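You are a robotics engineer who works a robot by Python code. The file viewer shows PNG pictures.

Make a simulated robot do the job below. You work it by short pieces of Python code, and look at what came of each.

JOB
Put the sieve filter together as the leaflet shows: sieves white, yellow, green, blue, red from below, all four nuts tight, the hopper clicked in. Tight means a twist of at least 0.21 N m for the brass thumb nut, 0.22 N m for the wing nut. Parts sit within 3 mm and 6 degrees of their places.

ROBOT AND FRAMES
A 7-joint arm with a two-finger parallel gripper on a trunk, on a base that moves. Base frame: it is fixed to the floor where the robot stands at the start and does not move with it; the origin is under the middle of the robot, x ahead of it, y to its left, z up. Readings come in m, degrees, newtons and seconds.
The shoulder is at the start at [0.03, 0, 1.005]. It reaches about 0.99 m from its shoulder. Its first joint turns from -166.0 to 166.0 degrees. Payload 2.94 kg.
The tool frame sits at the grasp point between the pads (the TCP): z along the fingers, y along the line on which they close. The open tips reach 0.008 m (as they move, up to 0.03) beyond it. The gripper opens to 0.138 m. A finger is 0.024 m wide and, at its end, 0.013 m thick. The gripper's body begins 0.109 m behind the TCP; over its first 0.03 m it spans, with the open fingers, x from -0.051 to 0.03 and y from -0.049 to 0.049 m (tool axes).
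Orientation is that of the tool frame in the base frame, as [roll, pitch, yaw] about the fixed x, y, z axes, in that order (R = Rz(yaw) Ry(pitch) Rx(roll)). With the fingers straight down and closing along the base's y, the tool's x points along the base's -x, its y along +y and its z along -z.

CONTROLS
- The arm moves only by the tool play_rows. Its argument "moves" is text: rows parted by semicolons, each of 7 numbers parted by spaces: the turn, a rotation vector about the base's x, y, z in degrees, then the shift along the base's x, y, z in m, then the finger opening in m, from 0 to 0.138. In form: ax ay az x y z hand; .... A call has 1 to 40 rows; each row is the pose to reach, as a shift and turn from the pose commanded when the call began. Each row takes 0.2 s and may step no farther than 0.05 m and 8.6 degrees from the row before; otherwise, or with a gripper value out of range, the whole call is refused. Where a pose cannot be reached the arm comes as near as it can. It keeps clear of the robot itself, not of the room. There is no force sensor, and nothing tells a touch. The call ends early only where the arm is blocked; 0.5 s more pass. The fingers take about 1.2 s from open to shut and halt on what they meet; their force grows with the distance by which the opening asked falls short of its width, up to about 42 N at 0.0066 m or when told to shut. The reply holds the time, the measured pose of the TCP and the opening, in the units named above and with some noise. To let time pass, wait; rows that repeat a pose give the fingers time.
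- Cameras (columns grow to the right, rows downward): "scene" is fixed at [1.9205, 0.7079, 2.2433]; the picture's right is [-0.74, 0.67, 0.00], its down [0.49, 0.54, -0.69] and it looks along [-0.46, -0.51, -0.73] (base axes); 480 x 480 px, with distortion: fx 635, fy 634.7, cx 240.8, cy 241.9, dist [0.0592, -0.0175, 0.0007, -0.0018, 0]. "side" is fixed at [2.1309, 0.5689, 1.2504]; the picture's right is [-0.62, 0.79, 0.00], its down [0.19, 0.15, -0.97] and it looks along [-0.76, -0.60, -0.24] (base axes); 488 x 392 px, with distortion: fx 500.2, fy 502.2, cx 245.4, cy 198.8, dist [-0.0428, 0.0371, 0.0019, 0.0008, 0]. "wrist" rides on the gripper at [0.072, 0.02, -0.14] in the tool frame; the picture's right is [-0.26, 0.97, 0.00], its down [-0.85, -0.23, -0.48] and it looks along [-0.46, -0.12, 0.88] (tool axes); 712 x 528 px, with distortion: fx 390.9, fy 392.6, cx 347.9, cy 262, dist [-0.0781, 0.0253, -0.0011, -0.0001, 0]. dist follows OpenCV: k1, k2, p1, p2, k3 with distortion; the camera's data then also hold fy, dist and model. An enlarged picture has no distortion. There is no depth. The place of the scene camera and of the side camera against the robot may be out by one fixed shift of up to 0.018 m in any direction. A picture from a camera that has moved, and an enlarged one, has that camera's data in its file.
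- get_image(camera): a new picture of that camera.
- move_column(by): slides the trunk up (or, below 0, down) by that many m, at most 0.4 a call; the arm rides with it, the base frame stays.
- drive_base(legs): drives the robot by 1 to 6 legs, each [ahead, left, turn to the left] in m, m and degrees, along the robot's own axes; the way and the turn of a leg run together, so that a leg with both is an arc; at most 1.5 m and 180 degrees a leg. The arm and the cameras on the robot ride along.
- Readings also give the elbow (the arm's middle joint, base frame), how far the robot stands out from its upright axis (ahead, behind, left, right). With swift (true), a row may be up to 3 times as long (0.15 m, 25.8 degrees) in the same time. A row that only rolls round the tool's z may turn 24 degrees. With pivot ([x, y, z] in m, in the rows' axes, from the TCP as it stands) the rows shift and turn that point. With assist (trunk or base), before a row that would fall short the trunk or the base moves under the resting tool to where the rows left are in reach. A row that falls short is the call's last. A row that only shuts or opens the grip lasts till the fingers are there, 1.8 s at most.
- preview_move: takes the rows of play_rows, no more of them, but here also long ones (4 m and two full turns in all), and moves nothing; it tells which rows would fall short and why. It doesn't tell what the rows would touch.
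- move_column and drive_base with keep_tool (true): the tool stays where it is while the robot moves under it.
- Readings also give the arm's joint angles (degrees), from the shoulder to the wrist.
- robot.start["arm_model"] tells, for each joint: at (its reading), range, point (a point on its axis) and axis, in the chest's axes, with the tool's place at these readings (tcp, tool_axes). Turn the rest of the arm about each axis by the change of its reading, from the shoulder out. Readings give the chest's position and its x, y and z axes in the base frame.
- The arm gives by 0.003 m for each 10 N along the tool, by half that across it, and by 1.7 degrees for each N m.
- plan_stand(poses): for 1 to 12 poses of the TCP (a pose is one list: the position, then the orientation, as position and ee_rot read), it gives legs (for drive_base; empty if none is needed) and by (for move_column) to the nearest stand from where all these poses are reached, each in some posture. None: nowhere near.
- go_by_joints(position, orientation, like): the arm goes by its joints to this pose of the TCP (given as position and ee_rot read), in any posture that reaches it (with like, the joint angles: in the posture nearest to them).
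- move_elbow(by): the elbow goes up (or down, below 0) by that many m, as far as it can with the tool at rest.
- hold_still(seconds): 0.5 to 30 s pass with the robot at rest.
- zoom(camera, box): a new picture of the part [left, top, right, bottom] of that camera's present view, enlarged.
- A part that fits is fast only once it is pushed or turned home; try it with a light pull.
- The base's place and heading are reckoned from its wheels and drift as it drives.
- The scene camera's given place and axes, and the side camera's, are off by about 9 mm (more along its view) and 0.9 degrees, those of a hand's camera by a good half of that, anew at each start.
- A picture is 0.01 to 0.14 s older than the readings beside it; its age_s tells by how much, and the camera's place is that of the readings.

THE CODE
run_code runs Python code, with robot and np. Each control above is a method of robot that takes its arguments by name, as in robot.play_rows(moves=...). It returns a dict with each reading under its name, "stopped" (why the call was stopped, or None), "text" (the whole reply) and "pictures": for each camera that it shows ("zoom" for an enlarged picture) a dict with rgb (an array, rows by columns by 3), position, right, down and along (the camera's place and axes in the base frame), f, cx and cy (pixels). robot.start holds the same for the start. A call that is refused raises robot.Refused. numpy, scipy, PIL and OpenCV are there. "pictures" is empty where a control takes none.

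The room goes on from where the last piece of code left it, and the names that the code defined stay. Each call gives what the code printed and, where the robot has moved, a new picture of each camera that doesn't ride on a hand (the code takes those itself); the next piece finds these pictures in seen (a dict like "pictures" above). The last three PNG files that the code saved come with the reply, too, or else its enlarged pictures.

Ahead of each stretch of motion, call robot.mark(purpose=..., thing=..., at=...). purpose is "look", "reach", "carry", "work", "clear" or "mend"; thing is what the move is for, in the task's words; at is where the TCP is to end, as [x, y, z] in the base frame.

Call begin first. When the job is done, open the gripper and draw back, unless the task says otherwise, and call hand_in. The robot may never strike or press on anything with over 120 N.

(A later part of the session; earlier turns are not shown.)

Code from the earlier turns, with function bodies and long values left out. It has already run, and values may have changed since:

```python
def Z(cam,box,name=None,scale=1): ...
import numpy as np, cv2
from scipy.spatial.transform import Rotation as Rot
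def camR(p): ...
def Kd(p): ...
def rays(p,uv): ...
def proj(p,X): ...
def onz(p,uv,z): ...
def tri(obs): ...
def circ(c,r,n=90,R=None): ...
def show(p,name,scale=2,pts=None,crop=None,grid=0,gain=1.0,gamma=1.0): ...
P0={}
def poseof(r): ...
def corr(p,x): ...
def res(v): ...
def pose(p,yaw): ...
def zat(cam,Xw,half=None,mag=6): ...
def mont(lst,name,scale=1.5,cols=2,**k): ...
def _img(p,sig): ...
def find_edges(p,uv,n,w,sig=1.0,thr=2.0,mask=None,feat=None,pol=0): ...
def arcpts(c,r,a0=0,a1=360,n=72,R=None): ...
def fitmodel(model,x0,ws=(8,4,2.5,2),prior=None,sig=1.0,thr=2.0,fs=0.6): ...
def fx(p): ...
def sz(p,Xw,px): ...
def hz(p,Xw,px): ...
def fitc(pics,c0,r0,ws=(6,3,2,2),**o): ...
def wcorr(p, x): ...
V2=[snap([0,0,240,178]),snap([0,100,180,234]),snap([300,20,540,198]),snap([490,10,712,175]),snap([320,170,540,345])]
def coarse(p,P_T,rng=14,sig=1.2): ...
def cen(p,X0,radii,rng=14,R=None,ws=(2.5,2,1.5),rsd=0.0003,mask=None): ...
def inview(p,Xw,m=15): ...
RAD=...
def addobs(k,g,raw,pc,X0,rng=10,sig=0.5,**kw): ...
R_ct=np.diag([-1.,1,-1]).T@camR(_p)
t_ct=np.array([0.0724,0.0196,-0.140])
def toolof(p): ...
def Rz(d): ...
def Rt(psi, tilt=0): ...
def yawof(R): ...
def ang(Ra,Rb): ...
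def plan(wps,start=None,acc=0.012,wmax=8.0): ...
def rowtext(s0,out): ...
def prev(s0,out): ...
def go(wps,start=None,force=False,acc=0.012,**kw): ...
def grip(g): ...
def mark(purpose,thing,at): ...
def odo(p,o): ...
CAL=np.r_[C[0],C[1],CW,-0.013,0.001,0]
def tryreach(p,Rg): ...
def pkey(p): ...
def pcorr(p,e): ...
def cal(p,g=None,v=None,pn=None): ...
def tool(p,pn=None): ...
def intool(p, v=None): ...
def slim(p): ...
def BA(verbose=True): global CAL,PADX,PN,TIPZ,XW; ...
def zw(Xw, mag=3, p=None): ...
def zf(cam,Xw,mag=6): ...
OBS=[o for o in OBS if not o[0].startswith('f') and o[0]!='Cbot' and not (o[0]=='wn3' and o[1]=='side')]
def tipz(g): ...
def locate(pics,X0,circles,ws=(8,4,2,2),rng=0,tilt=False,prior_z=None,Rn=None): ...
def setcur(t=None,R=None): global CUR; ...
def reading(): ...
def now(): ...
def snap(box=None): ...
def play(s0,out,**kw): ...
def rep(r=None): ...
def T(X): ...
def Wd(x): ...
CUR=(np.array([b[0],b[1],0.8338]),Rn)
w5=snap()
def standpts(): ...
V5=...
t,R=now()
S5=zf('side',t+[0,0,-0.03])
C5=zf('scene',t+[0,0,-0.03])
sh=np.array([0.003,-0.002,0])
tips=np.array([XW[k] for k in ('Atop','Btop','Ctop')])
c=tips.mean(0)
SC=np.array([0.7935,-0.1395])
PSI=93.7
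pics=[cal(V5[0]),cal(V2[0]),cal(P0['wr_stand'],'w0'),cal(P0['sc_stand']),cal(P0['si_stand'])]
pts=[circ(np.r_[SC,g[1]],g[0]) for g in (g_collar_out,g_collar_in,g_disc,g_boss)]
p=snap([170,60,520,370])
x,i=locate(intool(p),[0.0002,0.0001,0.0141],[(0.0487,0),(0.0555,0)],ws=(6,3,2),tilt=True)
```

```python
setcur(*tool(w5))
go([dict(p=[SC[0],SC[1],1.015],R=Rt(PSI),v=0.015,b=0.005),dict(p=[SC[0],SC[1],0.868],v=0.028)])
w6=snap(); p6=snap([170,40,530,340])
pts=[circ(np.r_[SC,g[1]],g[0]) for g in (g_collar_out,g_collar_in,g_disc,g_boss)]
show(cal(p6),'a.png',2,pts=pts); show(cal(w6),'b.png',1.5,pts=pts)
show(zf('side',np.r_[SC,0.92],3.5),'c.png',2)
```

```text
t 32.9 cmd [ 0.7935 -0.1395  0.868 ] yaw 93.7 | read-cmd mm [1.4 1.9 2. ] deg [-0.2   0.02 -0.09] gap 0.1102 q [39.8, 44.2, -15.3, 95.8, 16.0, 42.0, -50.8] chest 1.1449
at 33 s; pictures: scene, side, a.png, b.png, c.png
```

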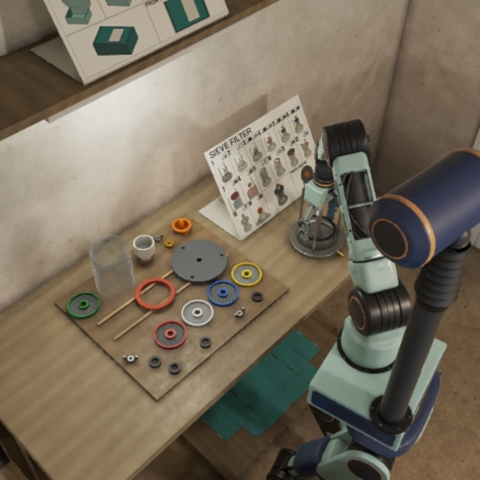

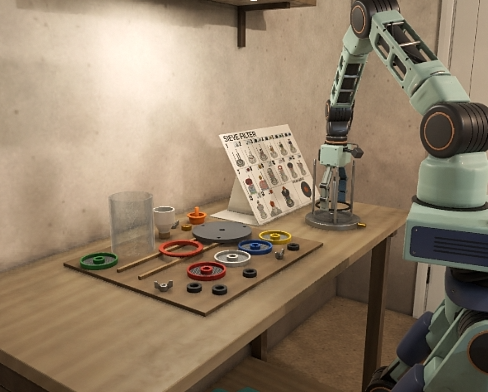

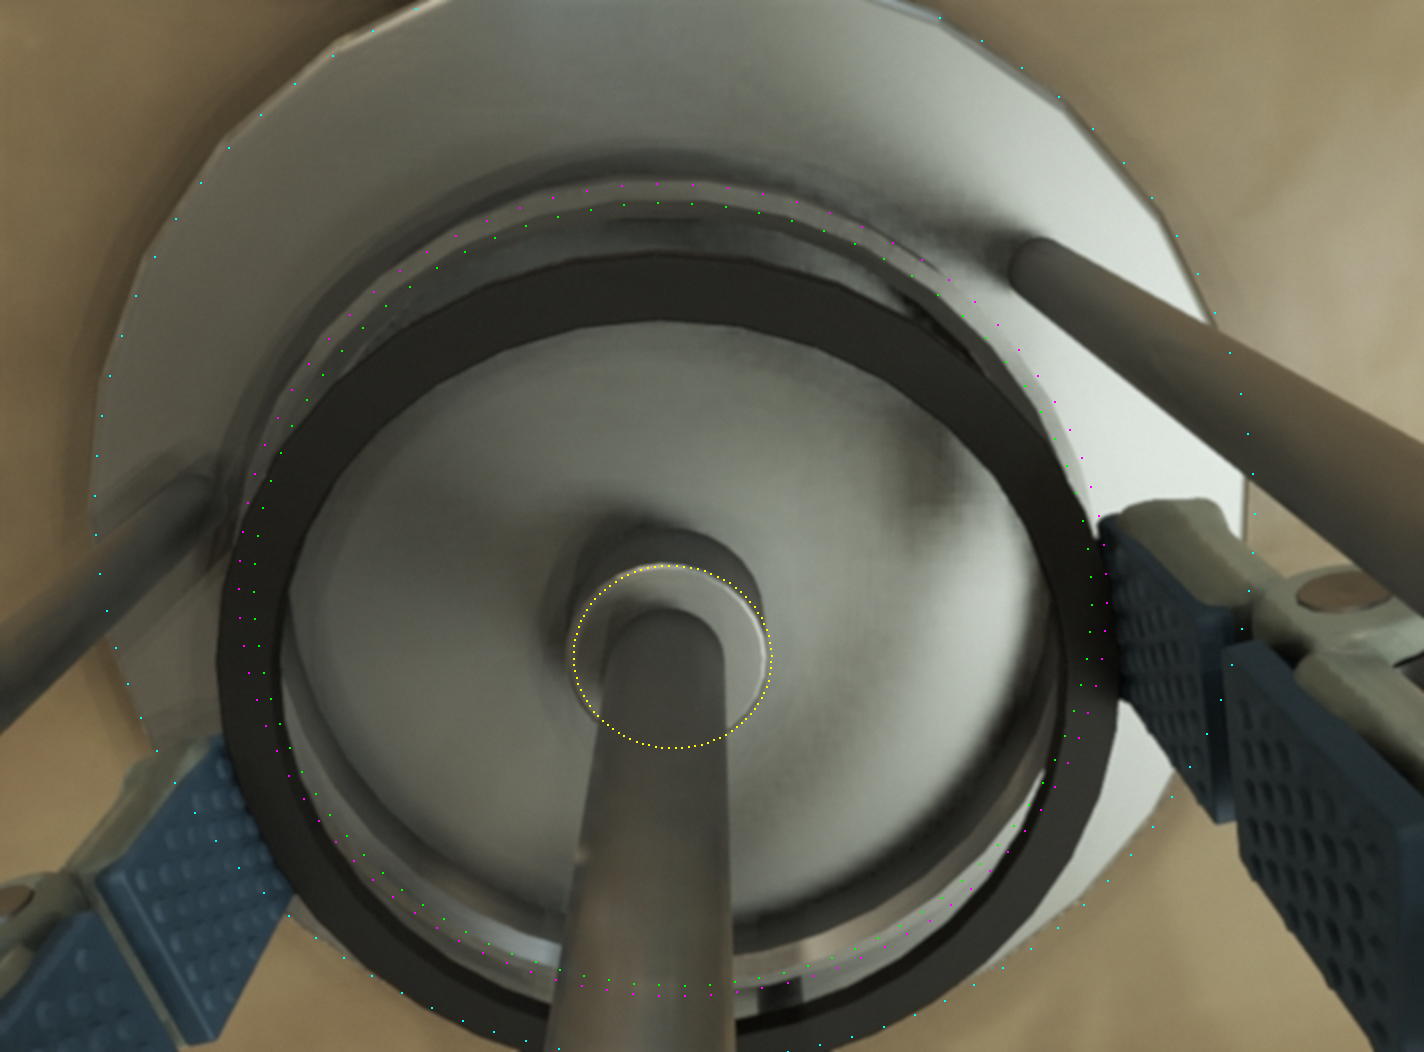

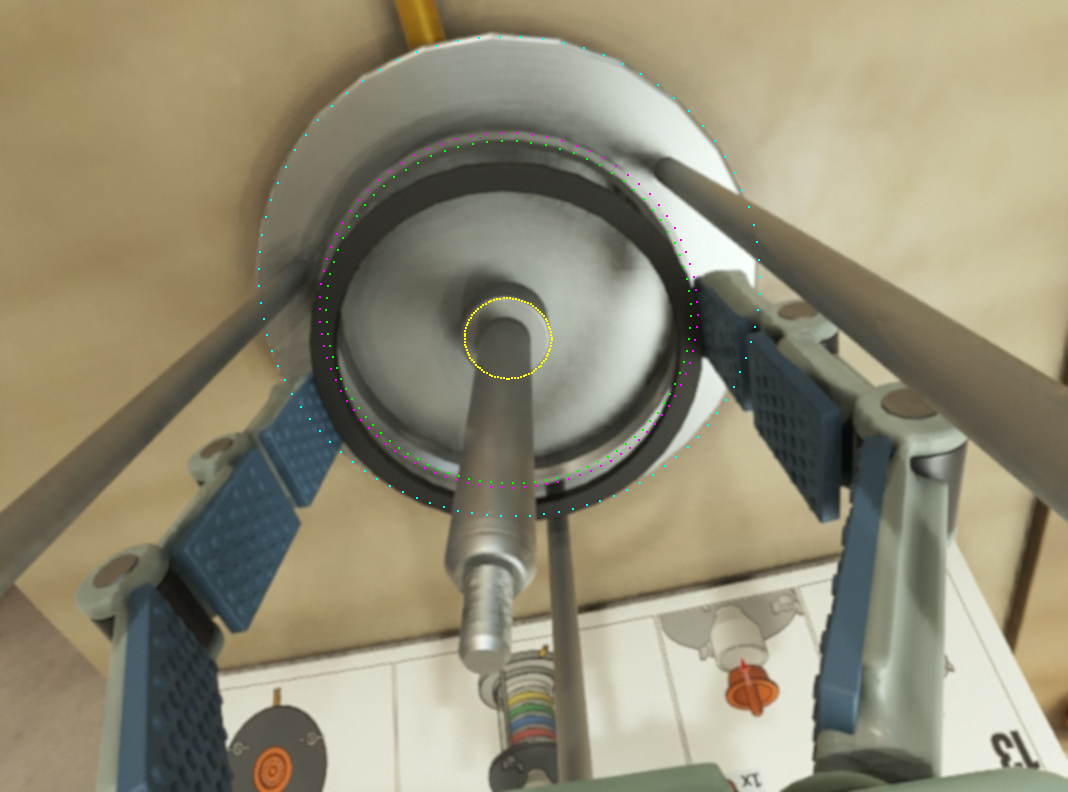

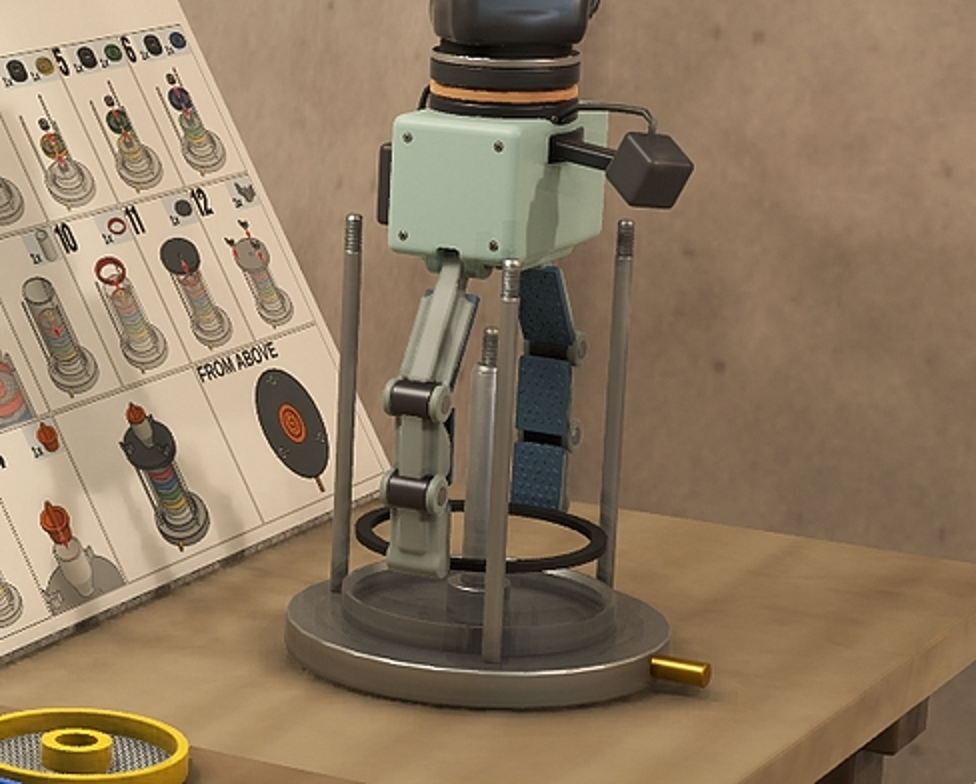

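```python
src=r'''
def cylpts(cam,c,r,z0,z1,n=25):
    d=np.array(c[:2])-np.array(cam[:2]); D=np.linalg.norm(d); d/=D; nrm=np.array([-d[1],d[0]]); s=r/D; out=[]
    for sg in (1,-1):
        q=np.array(c[:2])+r*(-s*d+sg*np.sqrt(1-s*s)*nrm); z=np.linspace(z0,z1,n)
        out.append(np.c_[np.full(n,q[0]),np.full(n,q[1]),z])
    P=np.vstack(out); return P,np.tile([0,0,1.],(len(P),1))
def posefit(pics,circles=(),cyls=(),ws=(12,7,4,2.5,2),sp=0.003,sr=0.15,e0=None,apply=False,name=None,scale=1,Rref=None):
    """circles: (centre,r[,a0,a1]); cyls: (xy,r,z0,z1). pics: uncalibrated wrist pics of the present pose"""
    if isinstance(pics,dict): pics=[pics]
    for p in pics: _img(p,1.0)
    r0=np.zeros(3) if Rref is None else np.radians(ang(CUR[1],Rref))
    def m(e):
        out=[]
        for p in pics:
            pc=wcorr(pcorr(p,e),CAL[12:18])
            for c in circles: out.append((pc,*arcpts(c[0],c[1],*(c[2:4] if len(c)>2 else (0,360)),n=int(np.clip(c[1]*2500,36,120)))))
            for c in cyls: out.append((pc,*cylpts(pc['position'],*c)))
        return out
    e,i=fitmodel(m,np.r_[np.zeros(3),r0] if e0 is None else e0,ws,prior=lambda e:np.r_[e[:3]/sp,(e[3:]-r0)/np.radians(sr)])
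    print('posefit mm',np.round(e[:3]*1e3,2),'deg',np.round(np.degrees(e[3:]),2),'n',i['n'],'inl %.2f'%i['inl'])
    if name:
        its=m(e); k=len(its)//len(pics)
        mont([show(its[j*k][0],None,scale,pts=[it[1] for it in its[j*k:(j+1)*k]]) for j in range(len(pics))],name,cols=min(2,len(pics)))
    res=toolof(pcorr(pics[0],e))
    if apply: setcur(*res)
    return res
def rodxy(k): 
    a=np.radians(PSI+{'A':180,'B':60,'C':-60}[k]); return SC+RR*np.array([np.cos(a),np.sin(a)])
RR=0.0692
'''
open('lib8.py','w').write(src); exec(src)
c=lambda z: np.r_[SC,z]
res=posefit([p6,w6],circles=[(c(0.8285),0.0603,20,200),(c(0.8286),0.0582,20,200),(c(0.8163),0.0844,20,200),(c(0.8313),0.0137,0,200)],
  cyls=[(SC,0.0076,0.84,0.92),(rodxy('B'),0.004,0.83,0.95),(rodxy('C'),0.004,0.83,0.95),(rodxy('A'),0.004,0.84,0.9)],name='a.png',scale=1.2)
print(res)
```

```text
posefit mm [ 0.64 -0.32  0.81] deg [-0.45 -0.23  0.04] n 742 inl 0.87
(array([ 0.7941, -0.1398,  0.8688]), array([[-0.0651,  0.9979,  0.0041],
       [ 0.9978,  0.0652, -0.0079],
       [-0.0082,  0.0036, -1.    ]]))
at 33 s; pictures: a.png
```

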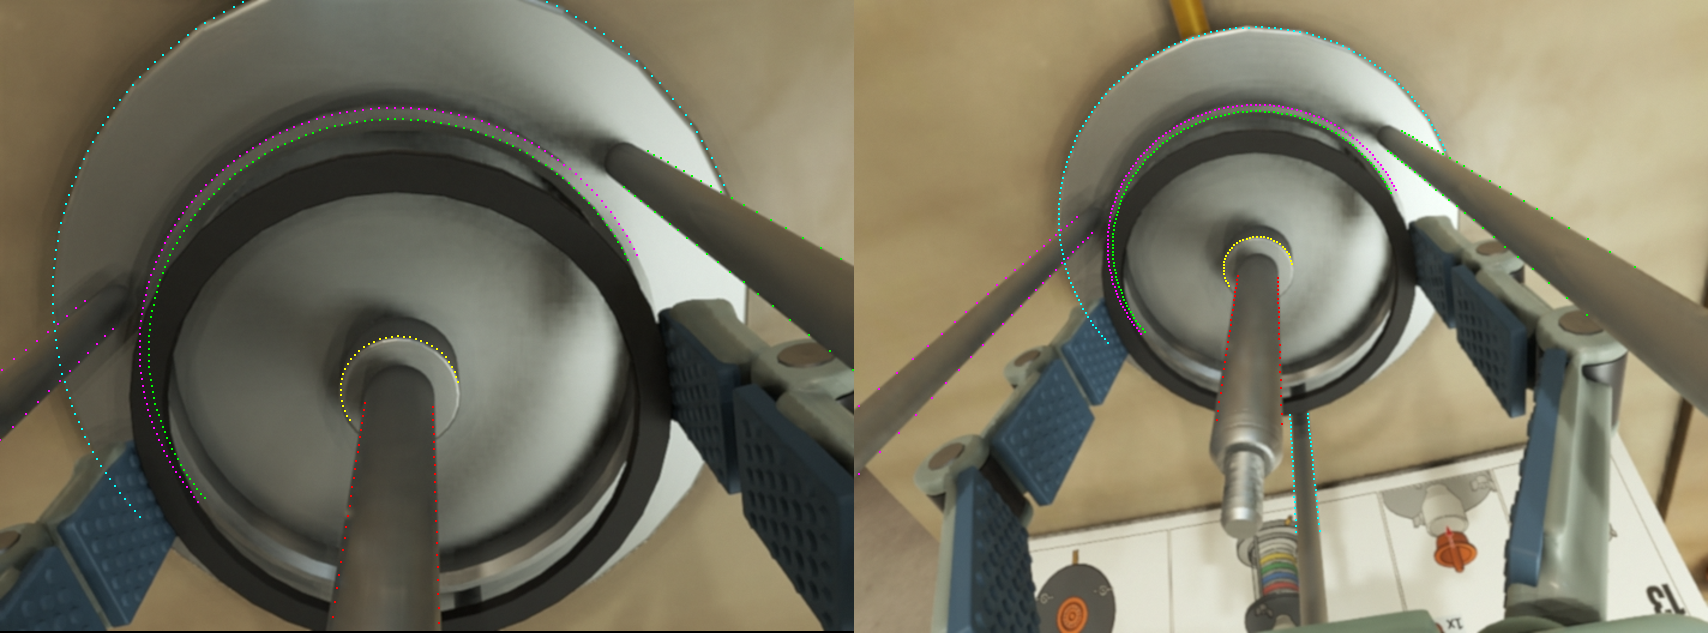

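```python
setcur(res[0],Rot.from_rotvec(np.radians([-0.3,-0.1,0])).as_matrix()@CUR[1])
go([dict(p=[SC[0],SC[1],0.849],R=Rt(PSI),v=0.008)])
mark('clear','black seal',CUR[0])
grip(0.120)
w7=snap(); p7=snap([150,40,550,380])
show(cal(p7),'a.png',2,pts=[circ(c(0.8203),0.0487),circ(c(0.8286),0.0582)])
mont([show(zf('side',c(0.85),6),None,1.5),show(zf('scene',c(0.85),6),None,1.5)],'b.png')
```

```text
t 33.8 cmd [ 0.7935 -0.1395  0.849 ] yaw 93.7 | read-cmd mm [1.8 2.4 1.5] deg [0.2  0.27 0.02] gap 0.1102 q [40.0, 46.4, -14.9, 95.6, 16.2, 40.0, -50.9] chest 1.1449
t 34.8 cmd [ 0.7935 -0.1395  0.849 ] yaw 93.7 | read-cmd mm [0.5 2.7 3.1] deg [0.09 0.49 0.03] gap 0.1205 q [40.0, 46.4, -14.9, 95.7, 16.2, 39.9, -50.9] chest 1.1449
at 35 s; pictures: scene, side, a.png, b.png
```

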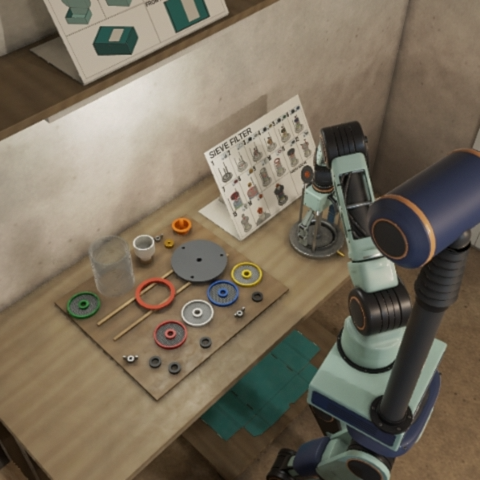

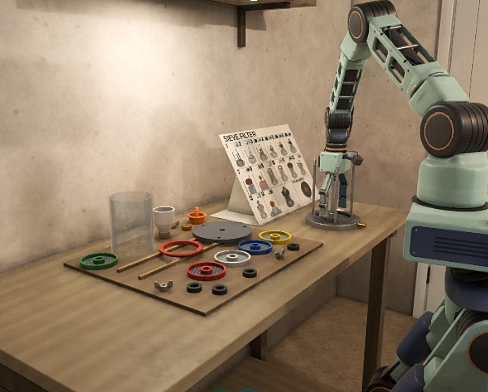

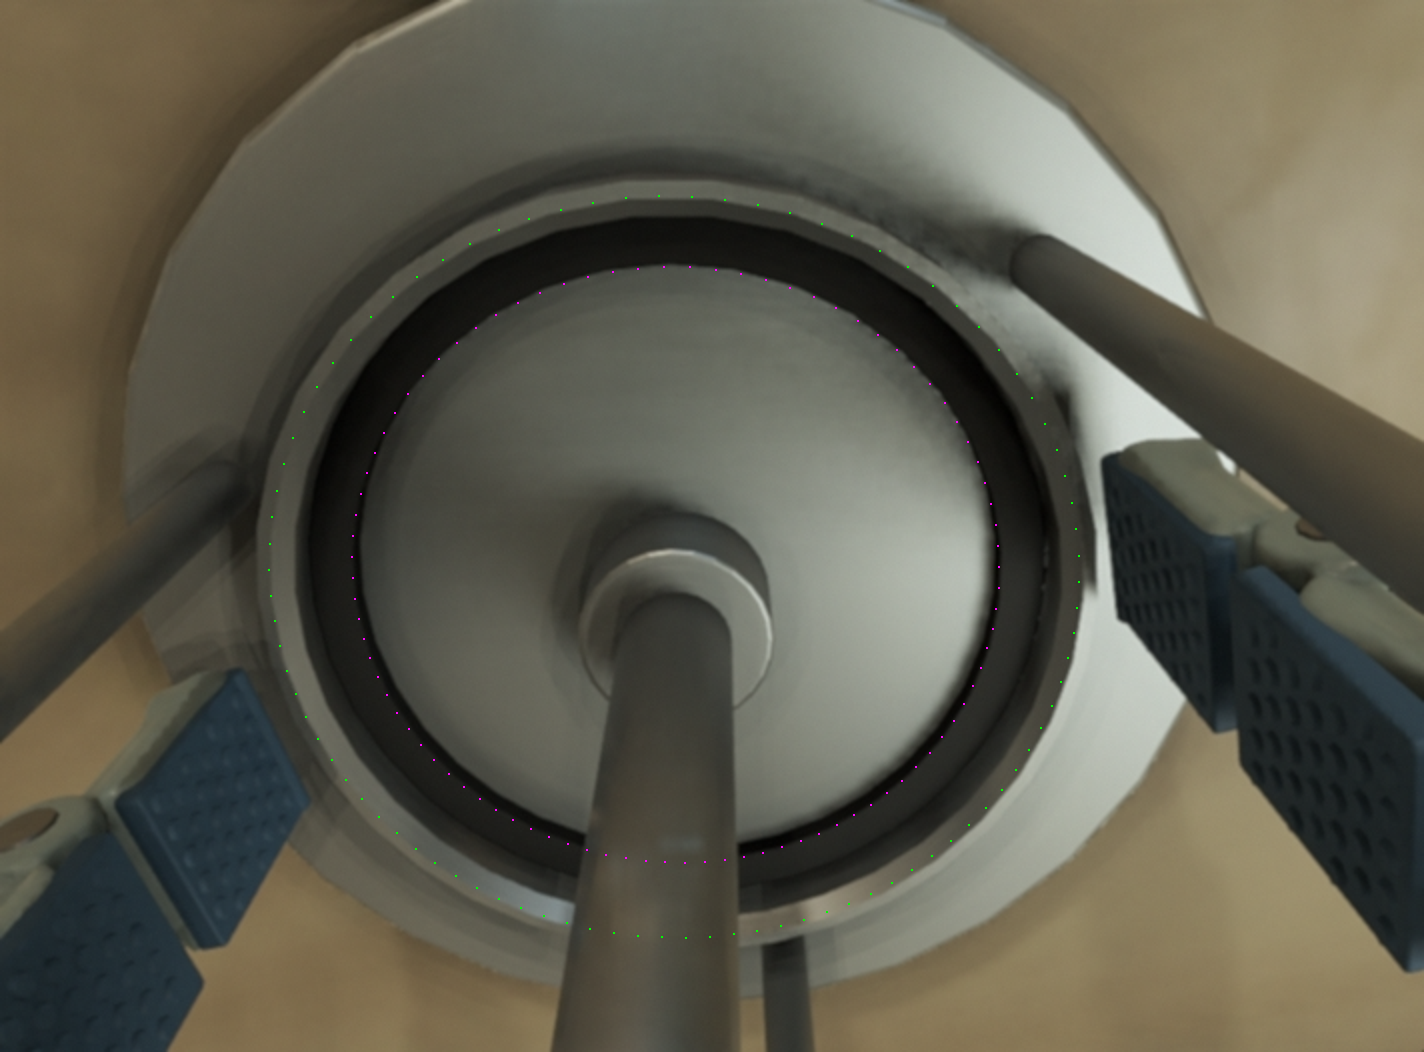

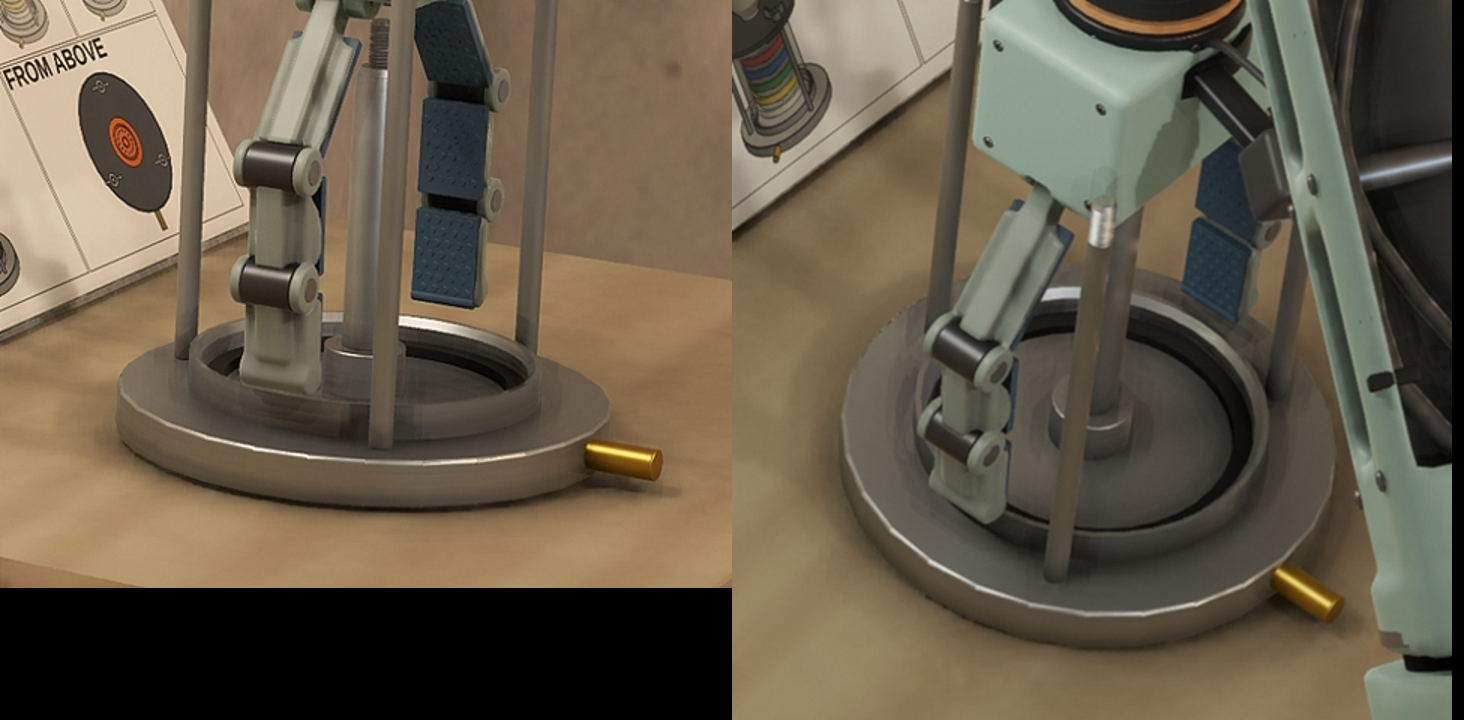

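```python
src=r'''
ONB=set(['yellow','blue','white','red','green','sp1','sp2','sp3','sp4','lid','redring','thumb','wn1','wn2','wn3','hop','basket','tube'])
FOOT={'yellow':.0443,'blue':.0443,'white':.0443,'red':.0443,'green':.0443,'sp1':.0162,'sp2':.0162,'sp3':.0162,'sp4':.0162,'lid':.0835,'redring':.0557,'thumb':.015,'wn1':.02,'wn2':.02,'wn3':.02,'hop':.031,'basket':.031,'tube':.056}
def clearance(k,psi,g,c=None):
    c=XW[k][:2] if c is None else c; R=Rt(psi)[:2,:2]
    P=np.array([[x,s*y] for s in(1,-1) for x in np.linspace(-.014,.014,5) for y in (g/2,g/2+.007,g/2+.014)])@R.T+c
    d={o:np.linalg.norm(P-XW[o][:2],axis=1).min()-FOOT[o] for o in ONB if o!=k}
    o=min(d,key=d.get); return round(d[o],4),o
def landmarks():
    L=[]
    for k in ONB:
        if k in('tube',): continue
        if k=='lid': L+=[(XW['lid'],.008),(XW['lid'],.0832)]+[(XW[h],.0048) for h in('lhA','lhB','lhC')]
        else: L+=[(XW[k],r) for r in RAD[k]]
    return L
def boardfit(target,name=None,mag=1.6,apply=True):
    w=snap(); p=zw(XW[target],mag,w)
    L=[l for l in landmarks() if inview(cal(w),l[0],5)]
    pc=cal(p); off=coarse(pc,[arcpts(XW[target],r,n=48) for r in RAD[target]],22)
    d=onz(pc,proj(pc,XW[target])+off,XW[target][2])[0]-XW[target]
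    res=posefit([p,w],circles=L,ws=(5,3,2,2),e0=np.r_[-d,0,0,0],name=name,sr=0.15)
    if apply:
        setcur(res[0],Rot.from_rotvec(0.6*np.radians(ang(CUR[1],res[1]))).as_matrix()@CUR[1])
    pc=wcorr(p,CAL[12:18]); pc=dict(p); pc['position']=res[0]+res[1]@t_ct; pc['right'],pc['down'],pc['along']=(res[1]@R_ct).T; pc=wcorr(pc,CAL[12:18])
    u,i=cen(pc,XW[target],RAD[target],rng=6); print(target,'at',i['X'],'moved mm',np.round((i['X']-XW[target])*1e3,2),i['r'],round(i['inl'],2))
    return i['X']
ZUP=1.035
def from_stand(k,psi,g,zh,tilt=0,zup=None,off=(0,0,0),g0=None):
    zup=zup or ZUP; t,R=now(); x=XW[k]; h=np.array([x[0],x[1],zh])+off
    d=h[:2]-t[:2]; d/=np.linalg.norm(d)
    return [dict(p=[t[0],t[1],zup+0.012],v=0.036,b=0.022),dict(p=np.r_[t[:2]+d*0.13,zup+0.005],g=g,gat=0.7,R=Rt(yawof(R)+(psi-yawof(R))*0.25,tilt*0.2),b=0.06),
            dict(p=h+np.r_[-d*0.025,0.05],R=Rt(psi,tilt),b=0.06),dict(p=h)]
'''
open('lib9.py','w').write(src); exec(src)
XW['tube']=np.array([1.3625,-0.4015,0.951])
for psi in range(90,190,10): print(psi,clearance('white',psi,0.104))
mark('reach','white sieve',[XW['white'][0],XW['white'][1],0.836])
go(from_stand('white',140,0.104,0.895))
xw=boardfit('white','a.png')
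```

```text
90 (np.float64(-0.0109), 'blue')
100 (np.float64(-0.0111), 'blue')
110 (np.float64(-0.0116), 'blue')
120 (np.float64(-0.0063), 'blue')
130 (np.float64(0.0028), 'blue')
140 (np.float64(0.0137), 'blue')
150 (np.float64(0.0169), 'sp3')
160 (np.float64(0.0164), 'sp3')
170 (np.float64(0.0162), 'sp3')
180 (np.float64(0.0153), 'redring')
t 39.5 cmd [ 1.2575 -0.1563  0.895 ] yaw 140.0 | read-cmd mm [0.7 1.6 1.2] deg [0.17 0.68 0.26] gap 0.1043 q [-5.3, 34.6, -1.4, 107.1, 0.2, 38.5, -30.7] chest 1.1449
posefit mm [ 1.28 -1.01 -0.06] deg [0.03 0.53 0.35] n 1278 inl 0.96
white at [ 1.2575 -0.1564  0.8189] moved mm [-0.01 -0.05  0.  ] [0.0084 0.0142] 1.0
at 39 s; pictures: scene, side, a.png
```

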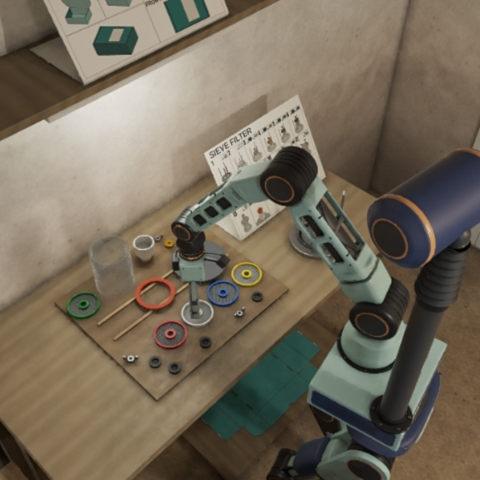

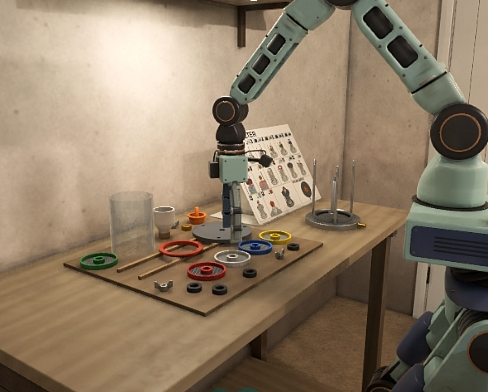

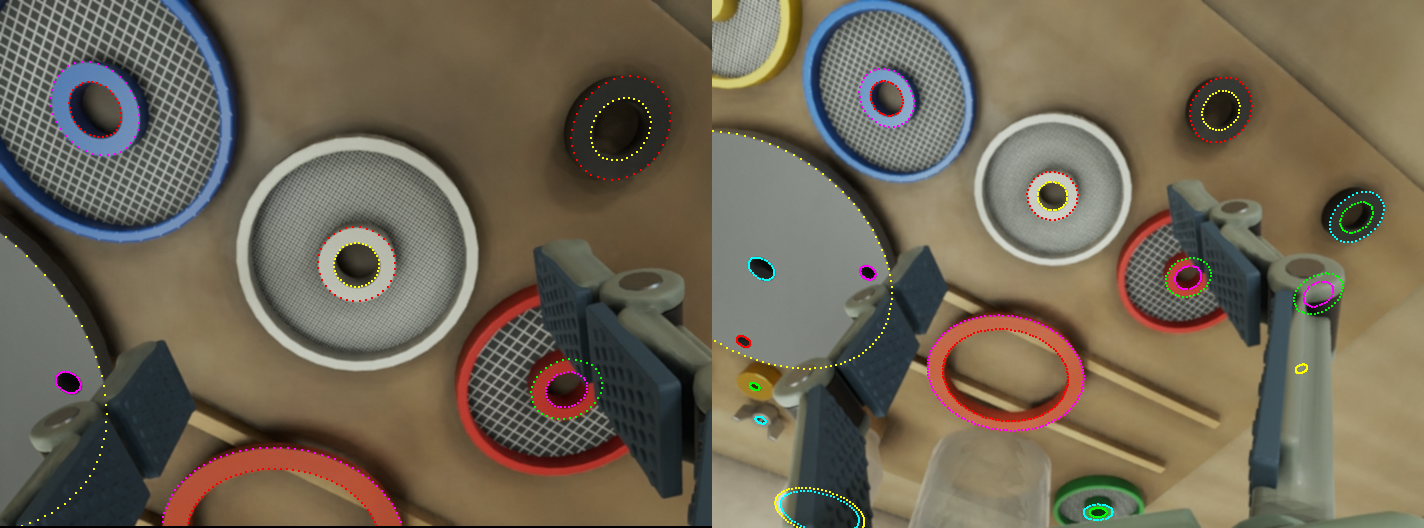

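```python
src=r'''
def to_stand(zh,tilt=0,zup=None,off=(0,0),psi=None,lift=0.06):
    zup=zup or ZUP; psi=PSI if psi is None else psi; t,R=now(); h=np.r_[SC+off,zh]
    d=h[:2]-t[:2]; D=np.linalg.norm(d); d/=D
    return [dict(p=t+[0,0,lift],v=0.03,b=0.035),dict(p=np.r_[h[:2]-d*min(0.15,D*0.6),zup+0.012],R=Rt(psi+(yawof(R)-psi)*0.2,tilt),b=0.08),
            dict(p=np.r_[h[:2],zup+0.012],R=Rt(psi,tilt),b=0.022),dict(p=h,v=0.025)]
def standfit(zlo=0.84,zhi=0.925,name=None,apply=True,post=True,extra=(),disc=True):
    w=snap(); p=zw(np.r_[SC,CUR[0][2]-0.04],1.5,w); c=lambda z: np.r_[SC,z]
    circles=([(c(0.8163),0.0844,PSI-70,PSI+70),(c(0.8285),0.0603,PSI-50,PSI+50)] if disc else [])+list(extra)
    cyls=[(rodxy(k),0.00395,0.83,0.97) for k in 'BC']+[(rodxy('A'),0.00395,0.86,0.97)]+([(SC,0.0075,zlo,zhi)] if post else [])
    res=posefit([p,w],circles=circles,cyls=cyls,ws=(10,6,4,2.5,2),name=name,Rref=reading()[1],sr=0.1)
    if apply: setcur(res[0],Rot.from_rotvec(0.7*np.radians(ang(CUR[1],res[1]))).as_matrix()@CUR[1])
    return res
def inhand(x0,circles,mag=2.5,name=None,tilt=False,Rn=None,rng=10,ws=(5,3,2,2)):
    p=zw(Wd(x0),mag); q=intool(p)
    x,i=locate(q,x0,circles,ws=ws,rng=rng,tilt=tilt,Rn=Rn)
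    print('in hand mm',np.round(x[:3]*1e3,2),np.round(np.degrees(x[3:]),2),'n',i['n'],'inl %.2f'%i['inl'])
    if name: show(q,name,1.3,pts=i['pts'])
    return x
'''
open('lib10.py','w').write(src); exec(src)
go([dict(p=[xw[0],xw[1],0.86],R=Rt(140),v=0.03,b=0.01),dict(p=[xw[0],xw[1],0.8356],v=0.014)])
grip(0.084)
SV=[(0.00835,0),(0.01415,0),(0.0402,0),(0.0440,0)]
x=inhand([0,0,0.0167],SV,2,'a.png',tilt=True)
```

```text
t 40.9 cmd [ 1.2575 -0.1564  0.8356] yaw 140.0 | read-cmd mm [-1.   3.2  0.2] deg [-0.01  0.28  0.02] gap 0.1043 q [-4.5, 41.6, -0.8, 107.4, 0.7, 31.1, -31.0] chest 1.1449
t 41.9 cmd [ 1.2575 -0.1564  0.8356] yaw 140.0 | read-cmd mm [-1.   3.3  0.3] deg [0.03 0.25 0.03] gap 0.0881 q [-4.4, 41.6, -0.8, 107.4, 0.7, 31.1, -31.1] chest 1.1449
in hand mm [-0.14  0.16 16.28] [-0.05  0.55] n 196 inl 0.82
at 42 s; pictures: scene, side, a.png
```

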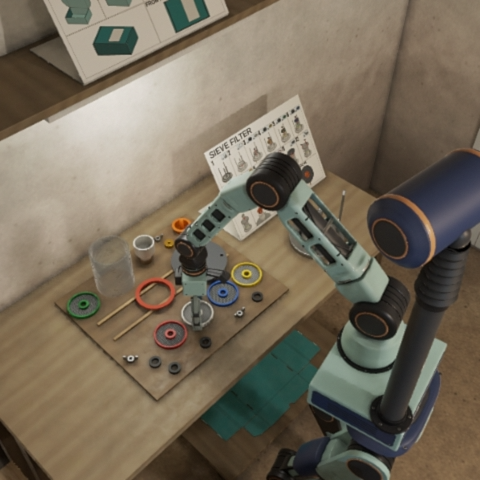

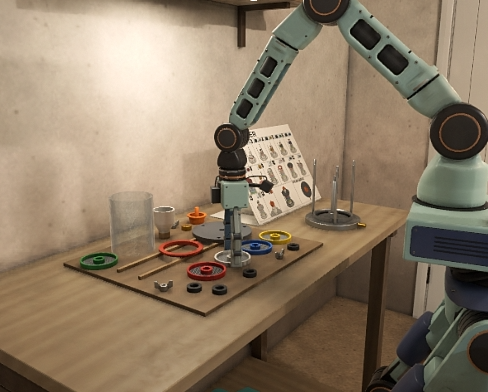

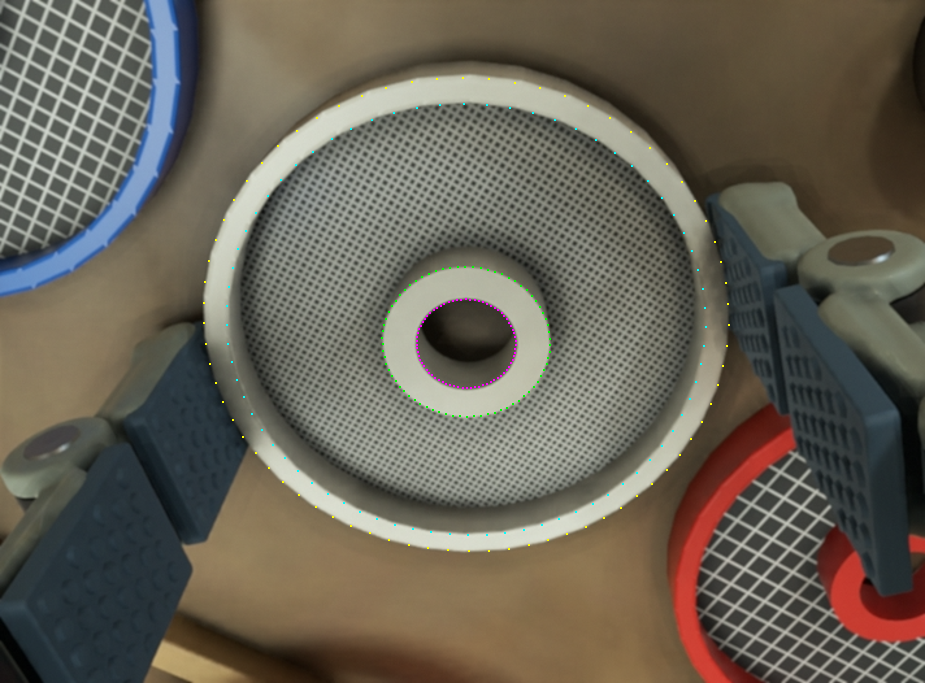

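```python
mark('carry','white sieve',[SC[0],SC[1],0.86])
go(to_stand(0.985,zup=1.04))
res=standfit(post=False,name='a.png')
x=inhand([0,0,0.0165],SV,2,'b.png',tilt=True)
print('hole - post mm',(Wd(x[:3])[:2]-SC)*1e3)
show(zf('side',c(0.96),6),'c.png',1.5)
```

```text
t 46.2 cmd [ 0.7935 -0.1395  0.985 ] yaw 93.7 | read-cmd mm [-1.   2.7 -0.5] deg [ 0.16  0.31 -0.06] gap 0.0881 q [36.8, 33.6, -19.6, 92.7, 12.5, 55.7, -48.4] chest 1.1444
posefit mm [-1.29  1.13  0.92] deg [-0.06  0.1  -0.46] n 634 inl 0.93
in hand mm [-0.22  0.15 16.54] [-0.32  0.68] n 189 inl 0.79
hole - post mm [-1.1454  0.9063]
at 46 s; pictures: scene, side, a.png, b.png, c.png
```

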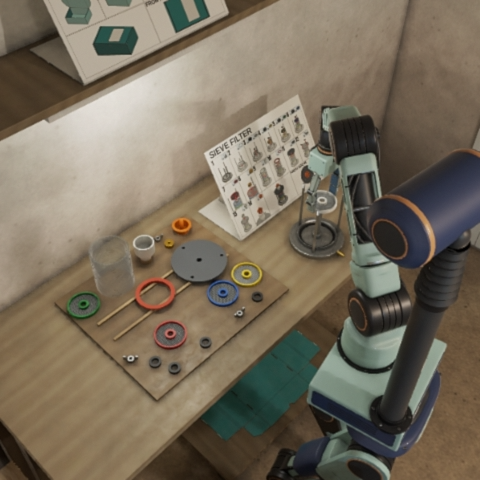

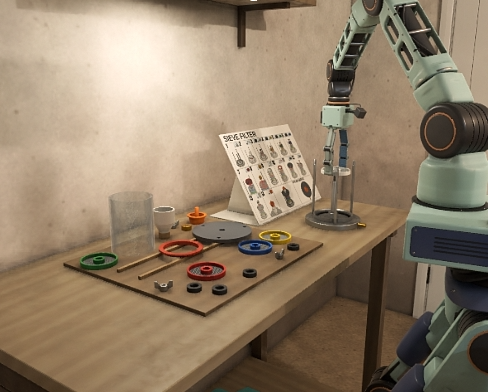

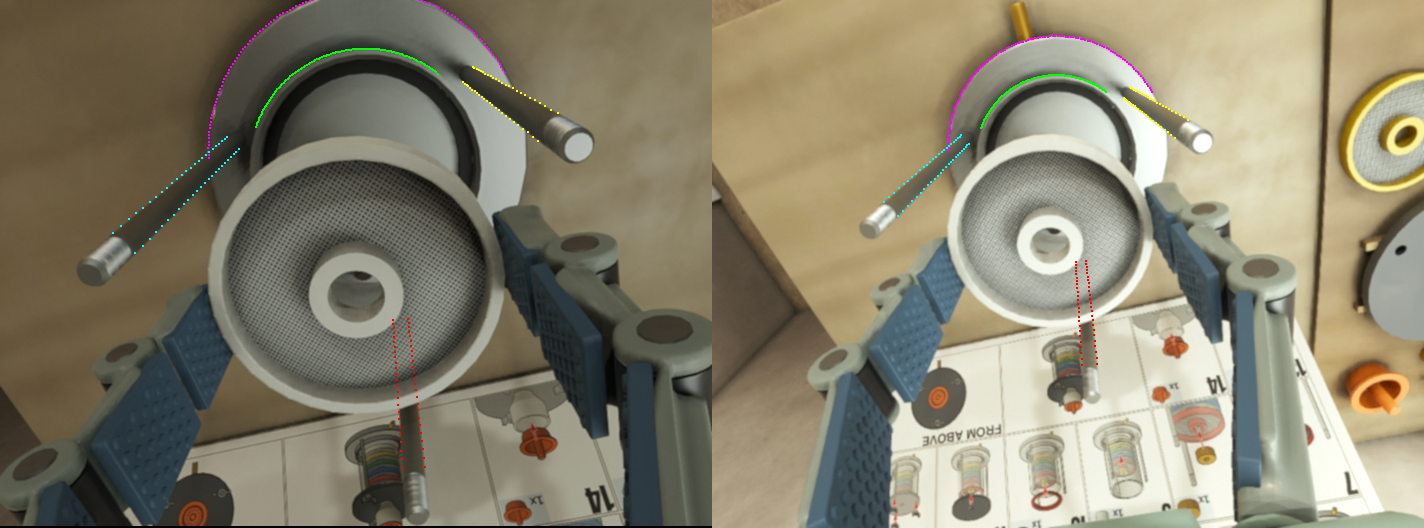

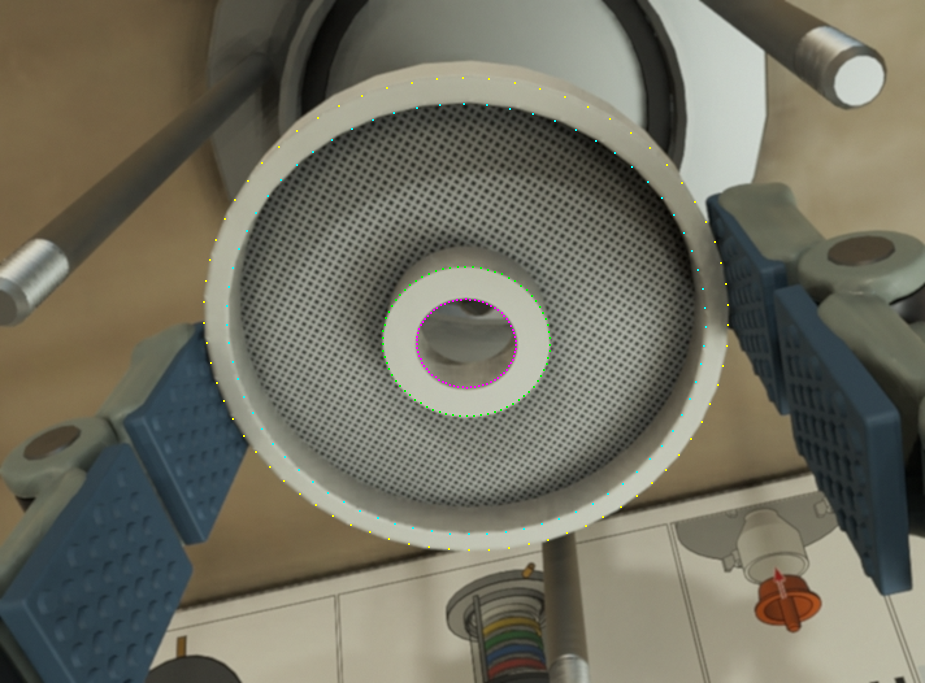

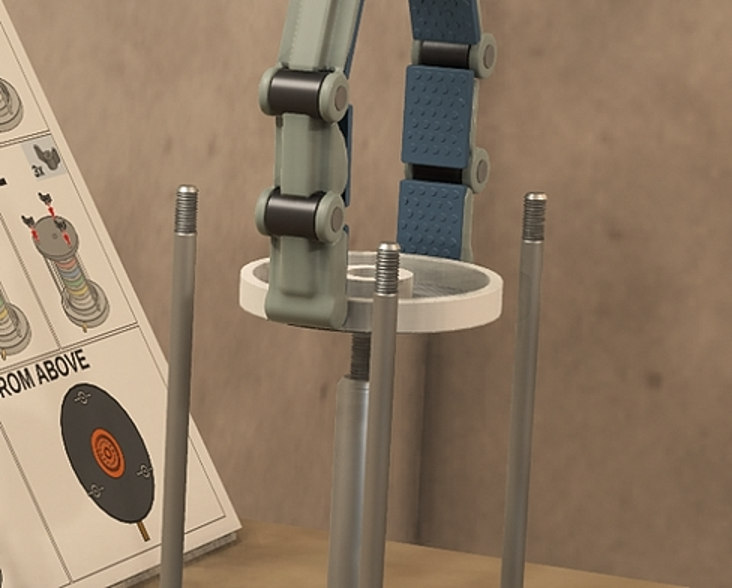

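```python
def slide(x,ztop,Rg=None,zsh=0.9303,h=0.0114,zmid=None):
    # x: part top centre in the tool frame; ztop: final height of the part's top
    Rg=Rt(PSI) if Rg is None else Rg; o=Rg@x[:3]
    P=lambda z: np.r_[SC,z]-o
    z0=Wd(x[:3])[2]
    w=[dict(p=P(z0-0.006),R=Rg,v=0.008,b=0.002),dict(p=P(zsh+h+0.004),v=0.015,b=0)]
    if ztop<zsh+h-0.02: w+=[dict(p=P(zsh+h-0.006),v=0.007,b=0),dict(p=P(ztop+0.006),v=0.022,b=0),dict(p=P(ztop),v=0.006)]
    else: w+=[dict(p=P(ztop),v=0.006)]
    return w
go(slide(x,0.8313+0.0114+0.0005))
x2=inhand([0,0,0.0165],SV,2,'a.png',tilt=True)
res=standfit(zlo=0.85,name='b.png',apply=False)
show(zf('side',c(0.85),6),'c.png',1.5)
```

```text
t 48.5 cmd [ 0.7933 -0.1393  0.8597] yaw 93.7 | read-cmd mm [0.1 1.8 1.6] deg [0.19 0.1  0.37] gap 0.0881 q [39.8, 45.4, -15.3, 95.3, 16.1, 41.6, -51.4] chest 1.1445
in hand mm [-0.16  0.09 16.43] [-0.37  0.23] n 158 inl 0.89
posefit mm [0.12 0.01 1.86] deg [ 0.05 -0.02 -0.19] n 566 inl 0.93
at 49 s; pictures: scene, side, a.png, b.png, c.png
```

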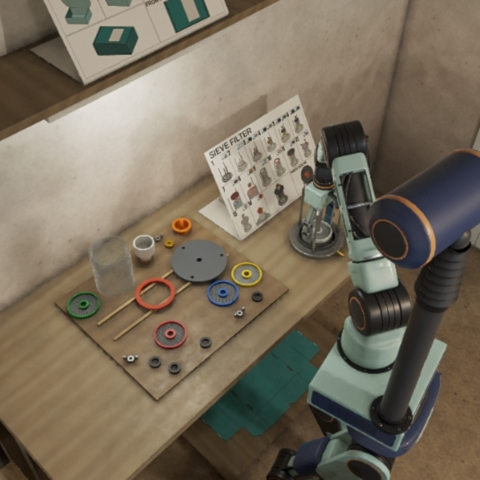

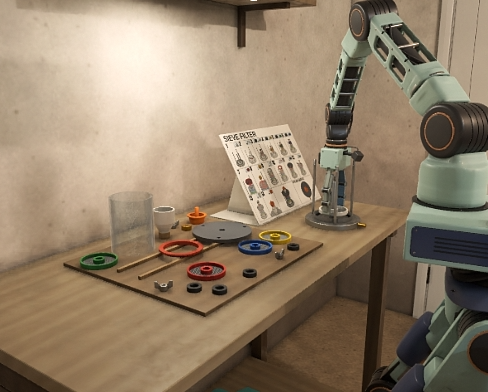

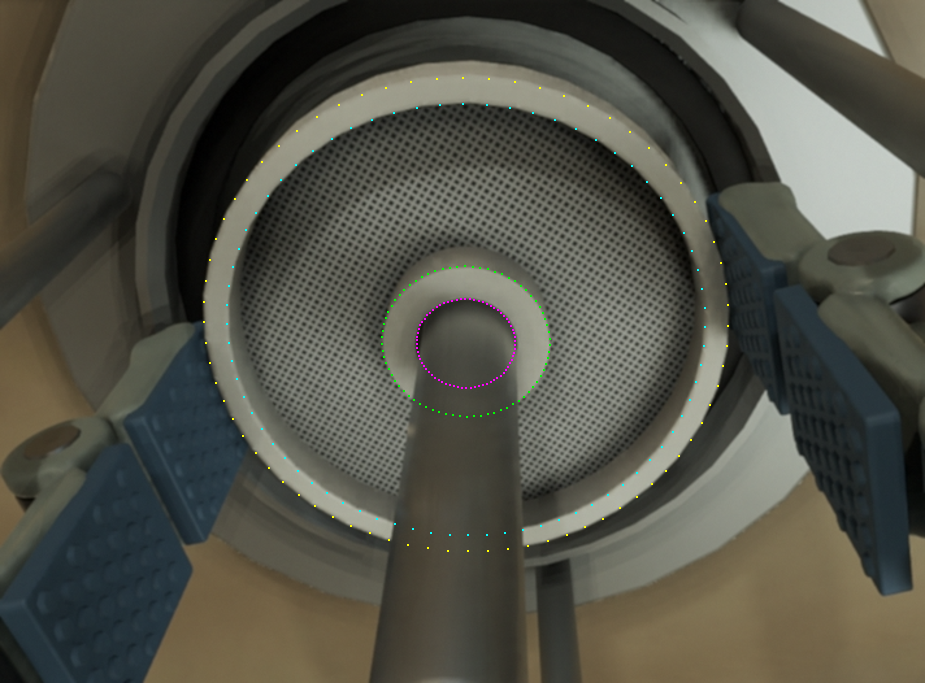

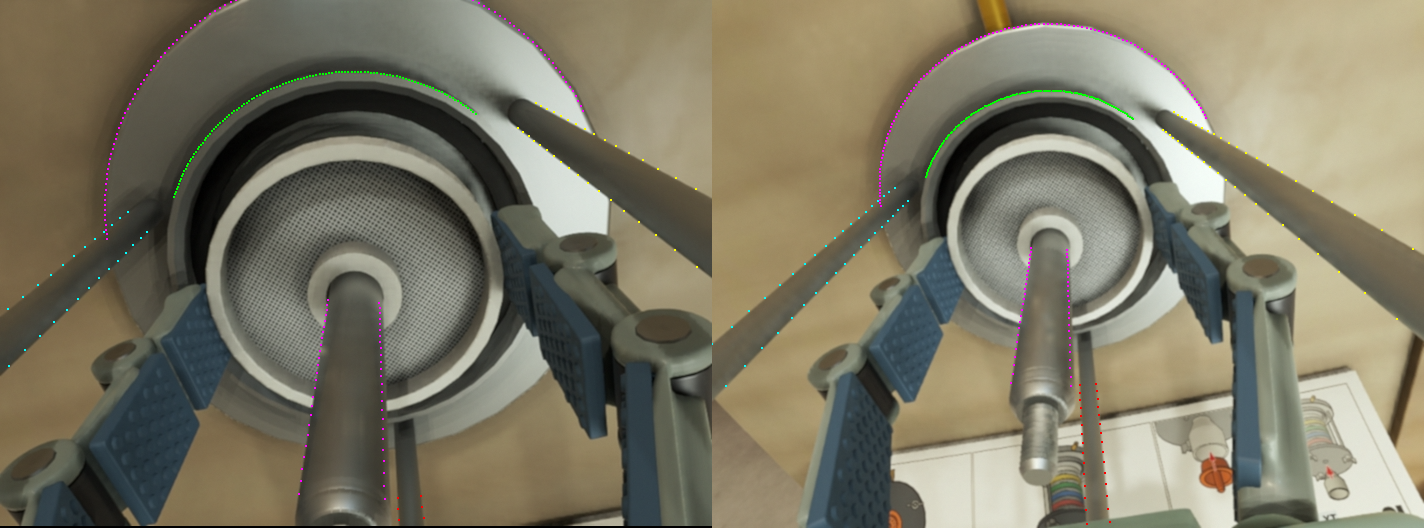

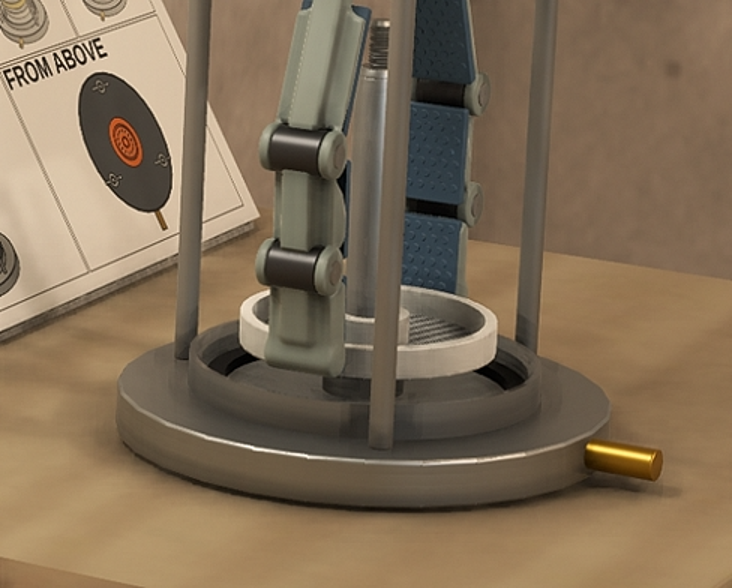

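```python
mark('clear','white sieve',CUR[0])
grip(0.100)
x3=inhand([0,0,0.0172],SV,2,None,tilt=True)
ONB.discard('white')
for k in ('sp4','sp3','sp2','sp1'):
    print(k,[(psi,float(clearance(k,psi,0.048)[0])) for psi in range(70,190,10)])
print([(psi,float(clearance('yellow',psi,0.104)[0])) for psi in range(0,190,10)])
```

```text
t 49.3 cmd [ 0.7933 -0.1393  0.8597] yaw 93.7 | read-cmd mm [-0.1  1.3  0.5] deg [ 0.16 -0.06  0.35] gap 0.1002 q [39.9, 45.5, -15.3, 95.4, 16.2, 41.3, -51.5] chest 1.1443
in hand mm [-0.    0.21 14.01] [-0.53  0.5 ] n 152 inl 0.86
sp4 [(70, 0.0152), (80, 0.0178), (90, 0.0211), (100, 0.0165), (110, 0.0107), (120, 0.0062), (130, 0.0033), (140, 0.0026), (150, 0.0042), (160, 0.0051), (170, 0.0034), (180, 0.0026)]
sp3 [(70, 0.0166), (80, 0.0205), (90, 0.0259), (100, 0.0321), (110, 0.0376), (120, 0.042), (130, 0.0409), (140, 0.0366), (150, 0.0305), (160, 0.0244), (170, 0.0194), (180, 0.0158)]
sp2 [(70, 0.0062), (80, 0.0127), (90, 0.0179), (100, 0.0222), (110, 0.0236), (120, 0.0211), (130, 0.0205), (140, 0.021), (150, 0.0166), (160, 0.0109), (170, 0.0045), (180, -0.0004)]
sp1 [(70, 0.0047), (80, 0.0085), (90, 0.0073), (100, 0.007), (110, 0.0088), (120, 0.0092), (130, 0.0074), (140, 0.0069), (150, 0.0086), (160, 0.0109), (170, 0.0045), (180, -0.0004)]
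[(0, 0.0033), (10, -0.0013), (20, -0.0023), (30, -0.0009), (40, -0.0024), (50, -0.0011), (60, -0.0006), (70, -0.0092), (80, -0.0134), (90, -0.0123), (100, -0.0125), (110, -0.013), (120, -0.0076), (130, 0.0015), (140, 0.0054), (150, 0.0043), (160, 0.0053), (170, 0.0037), (180, 0.0033)]
at 49 s; pictures: scene, side, 252_zoom.png
```

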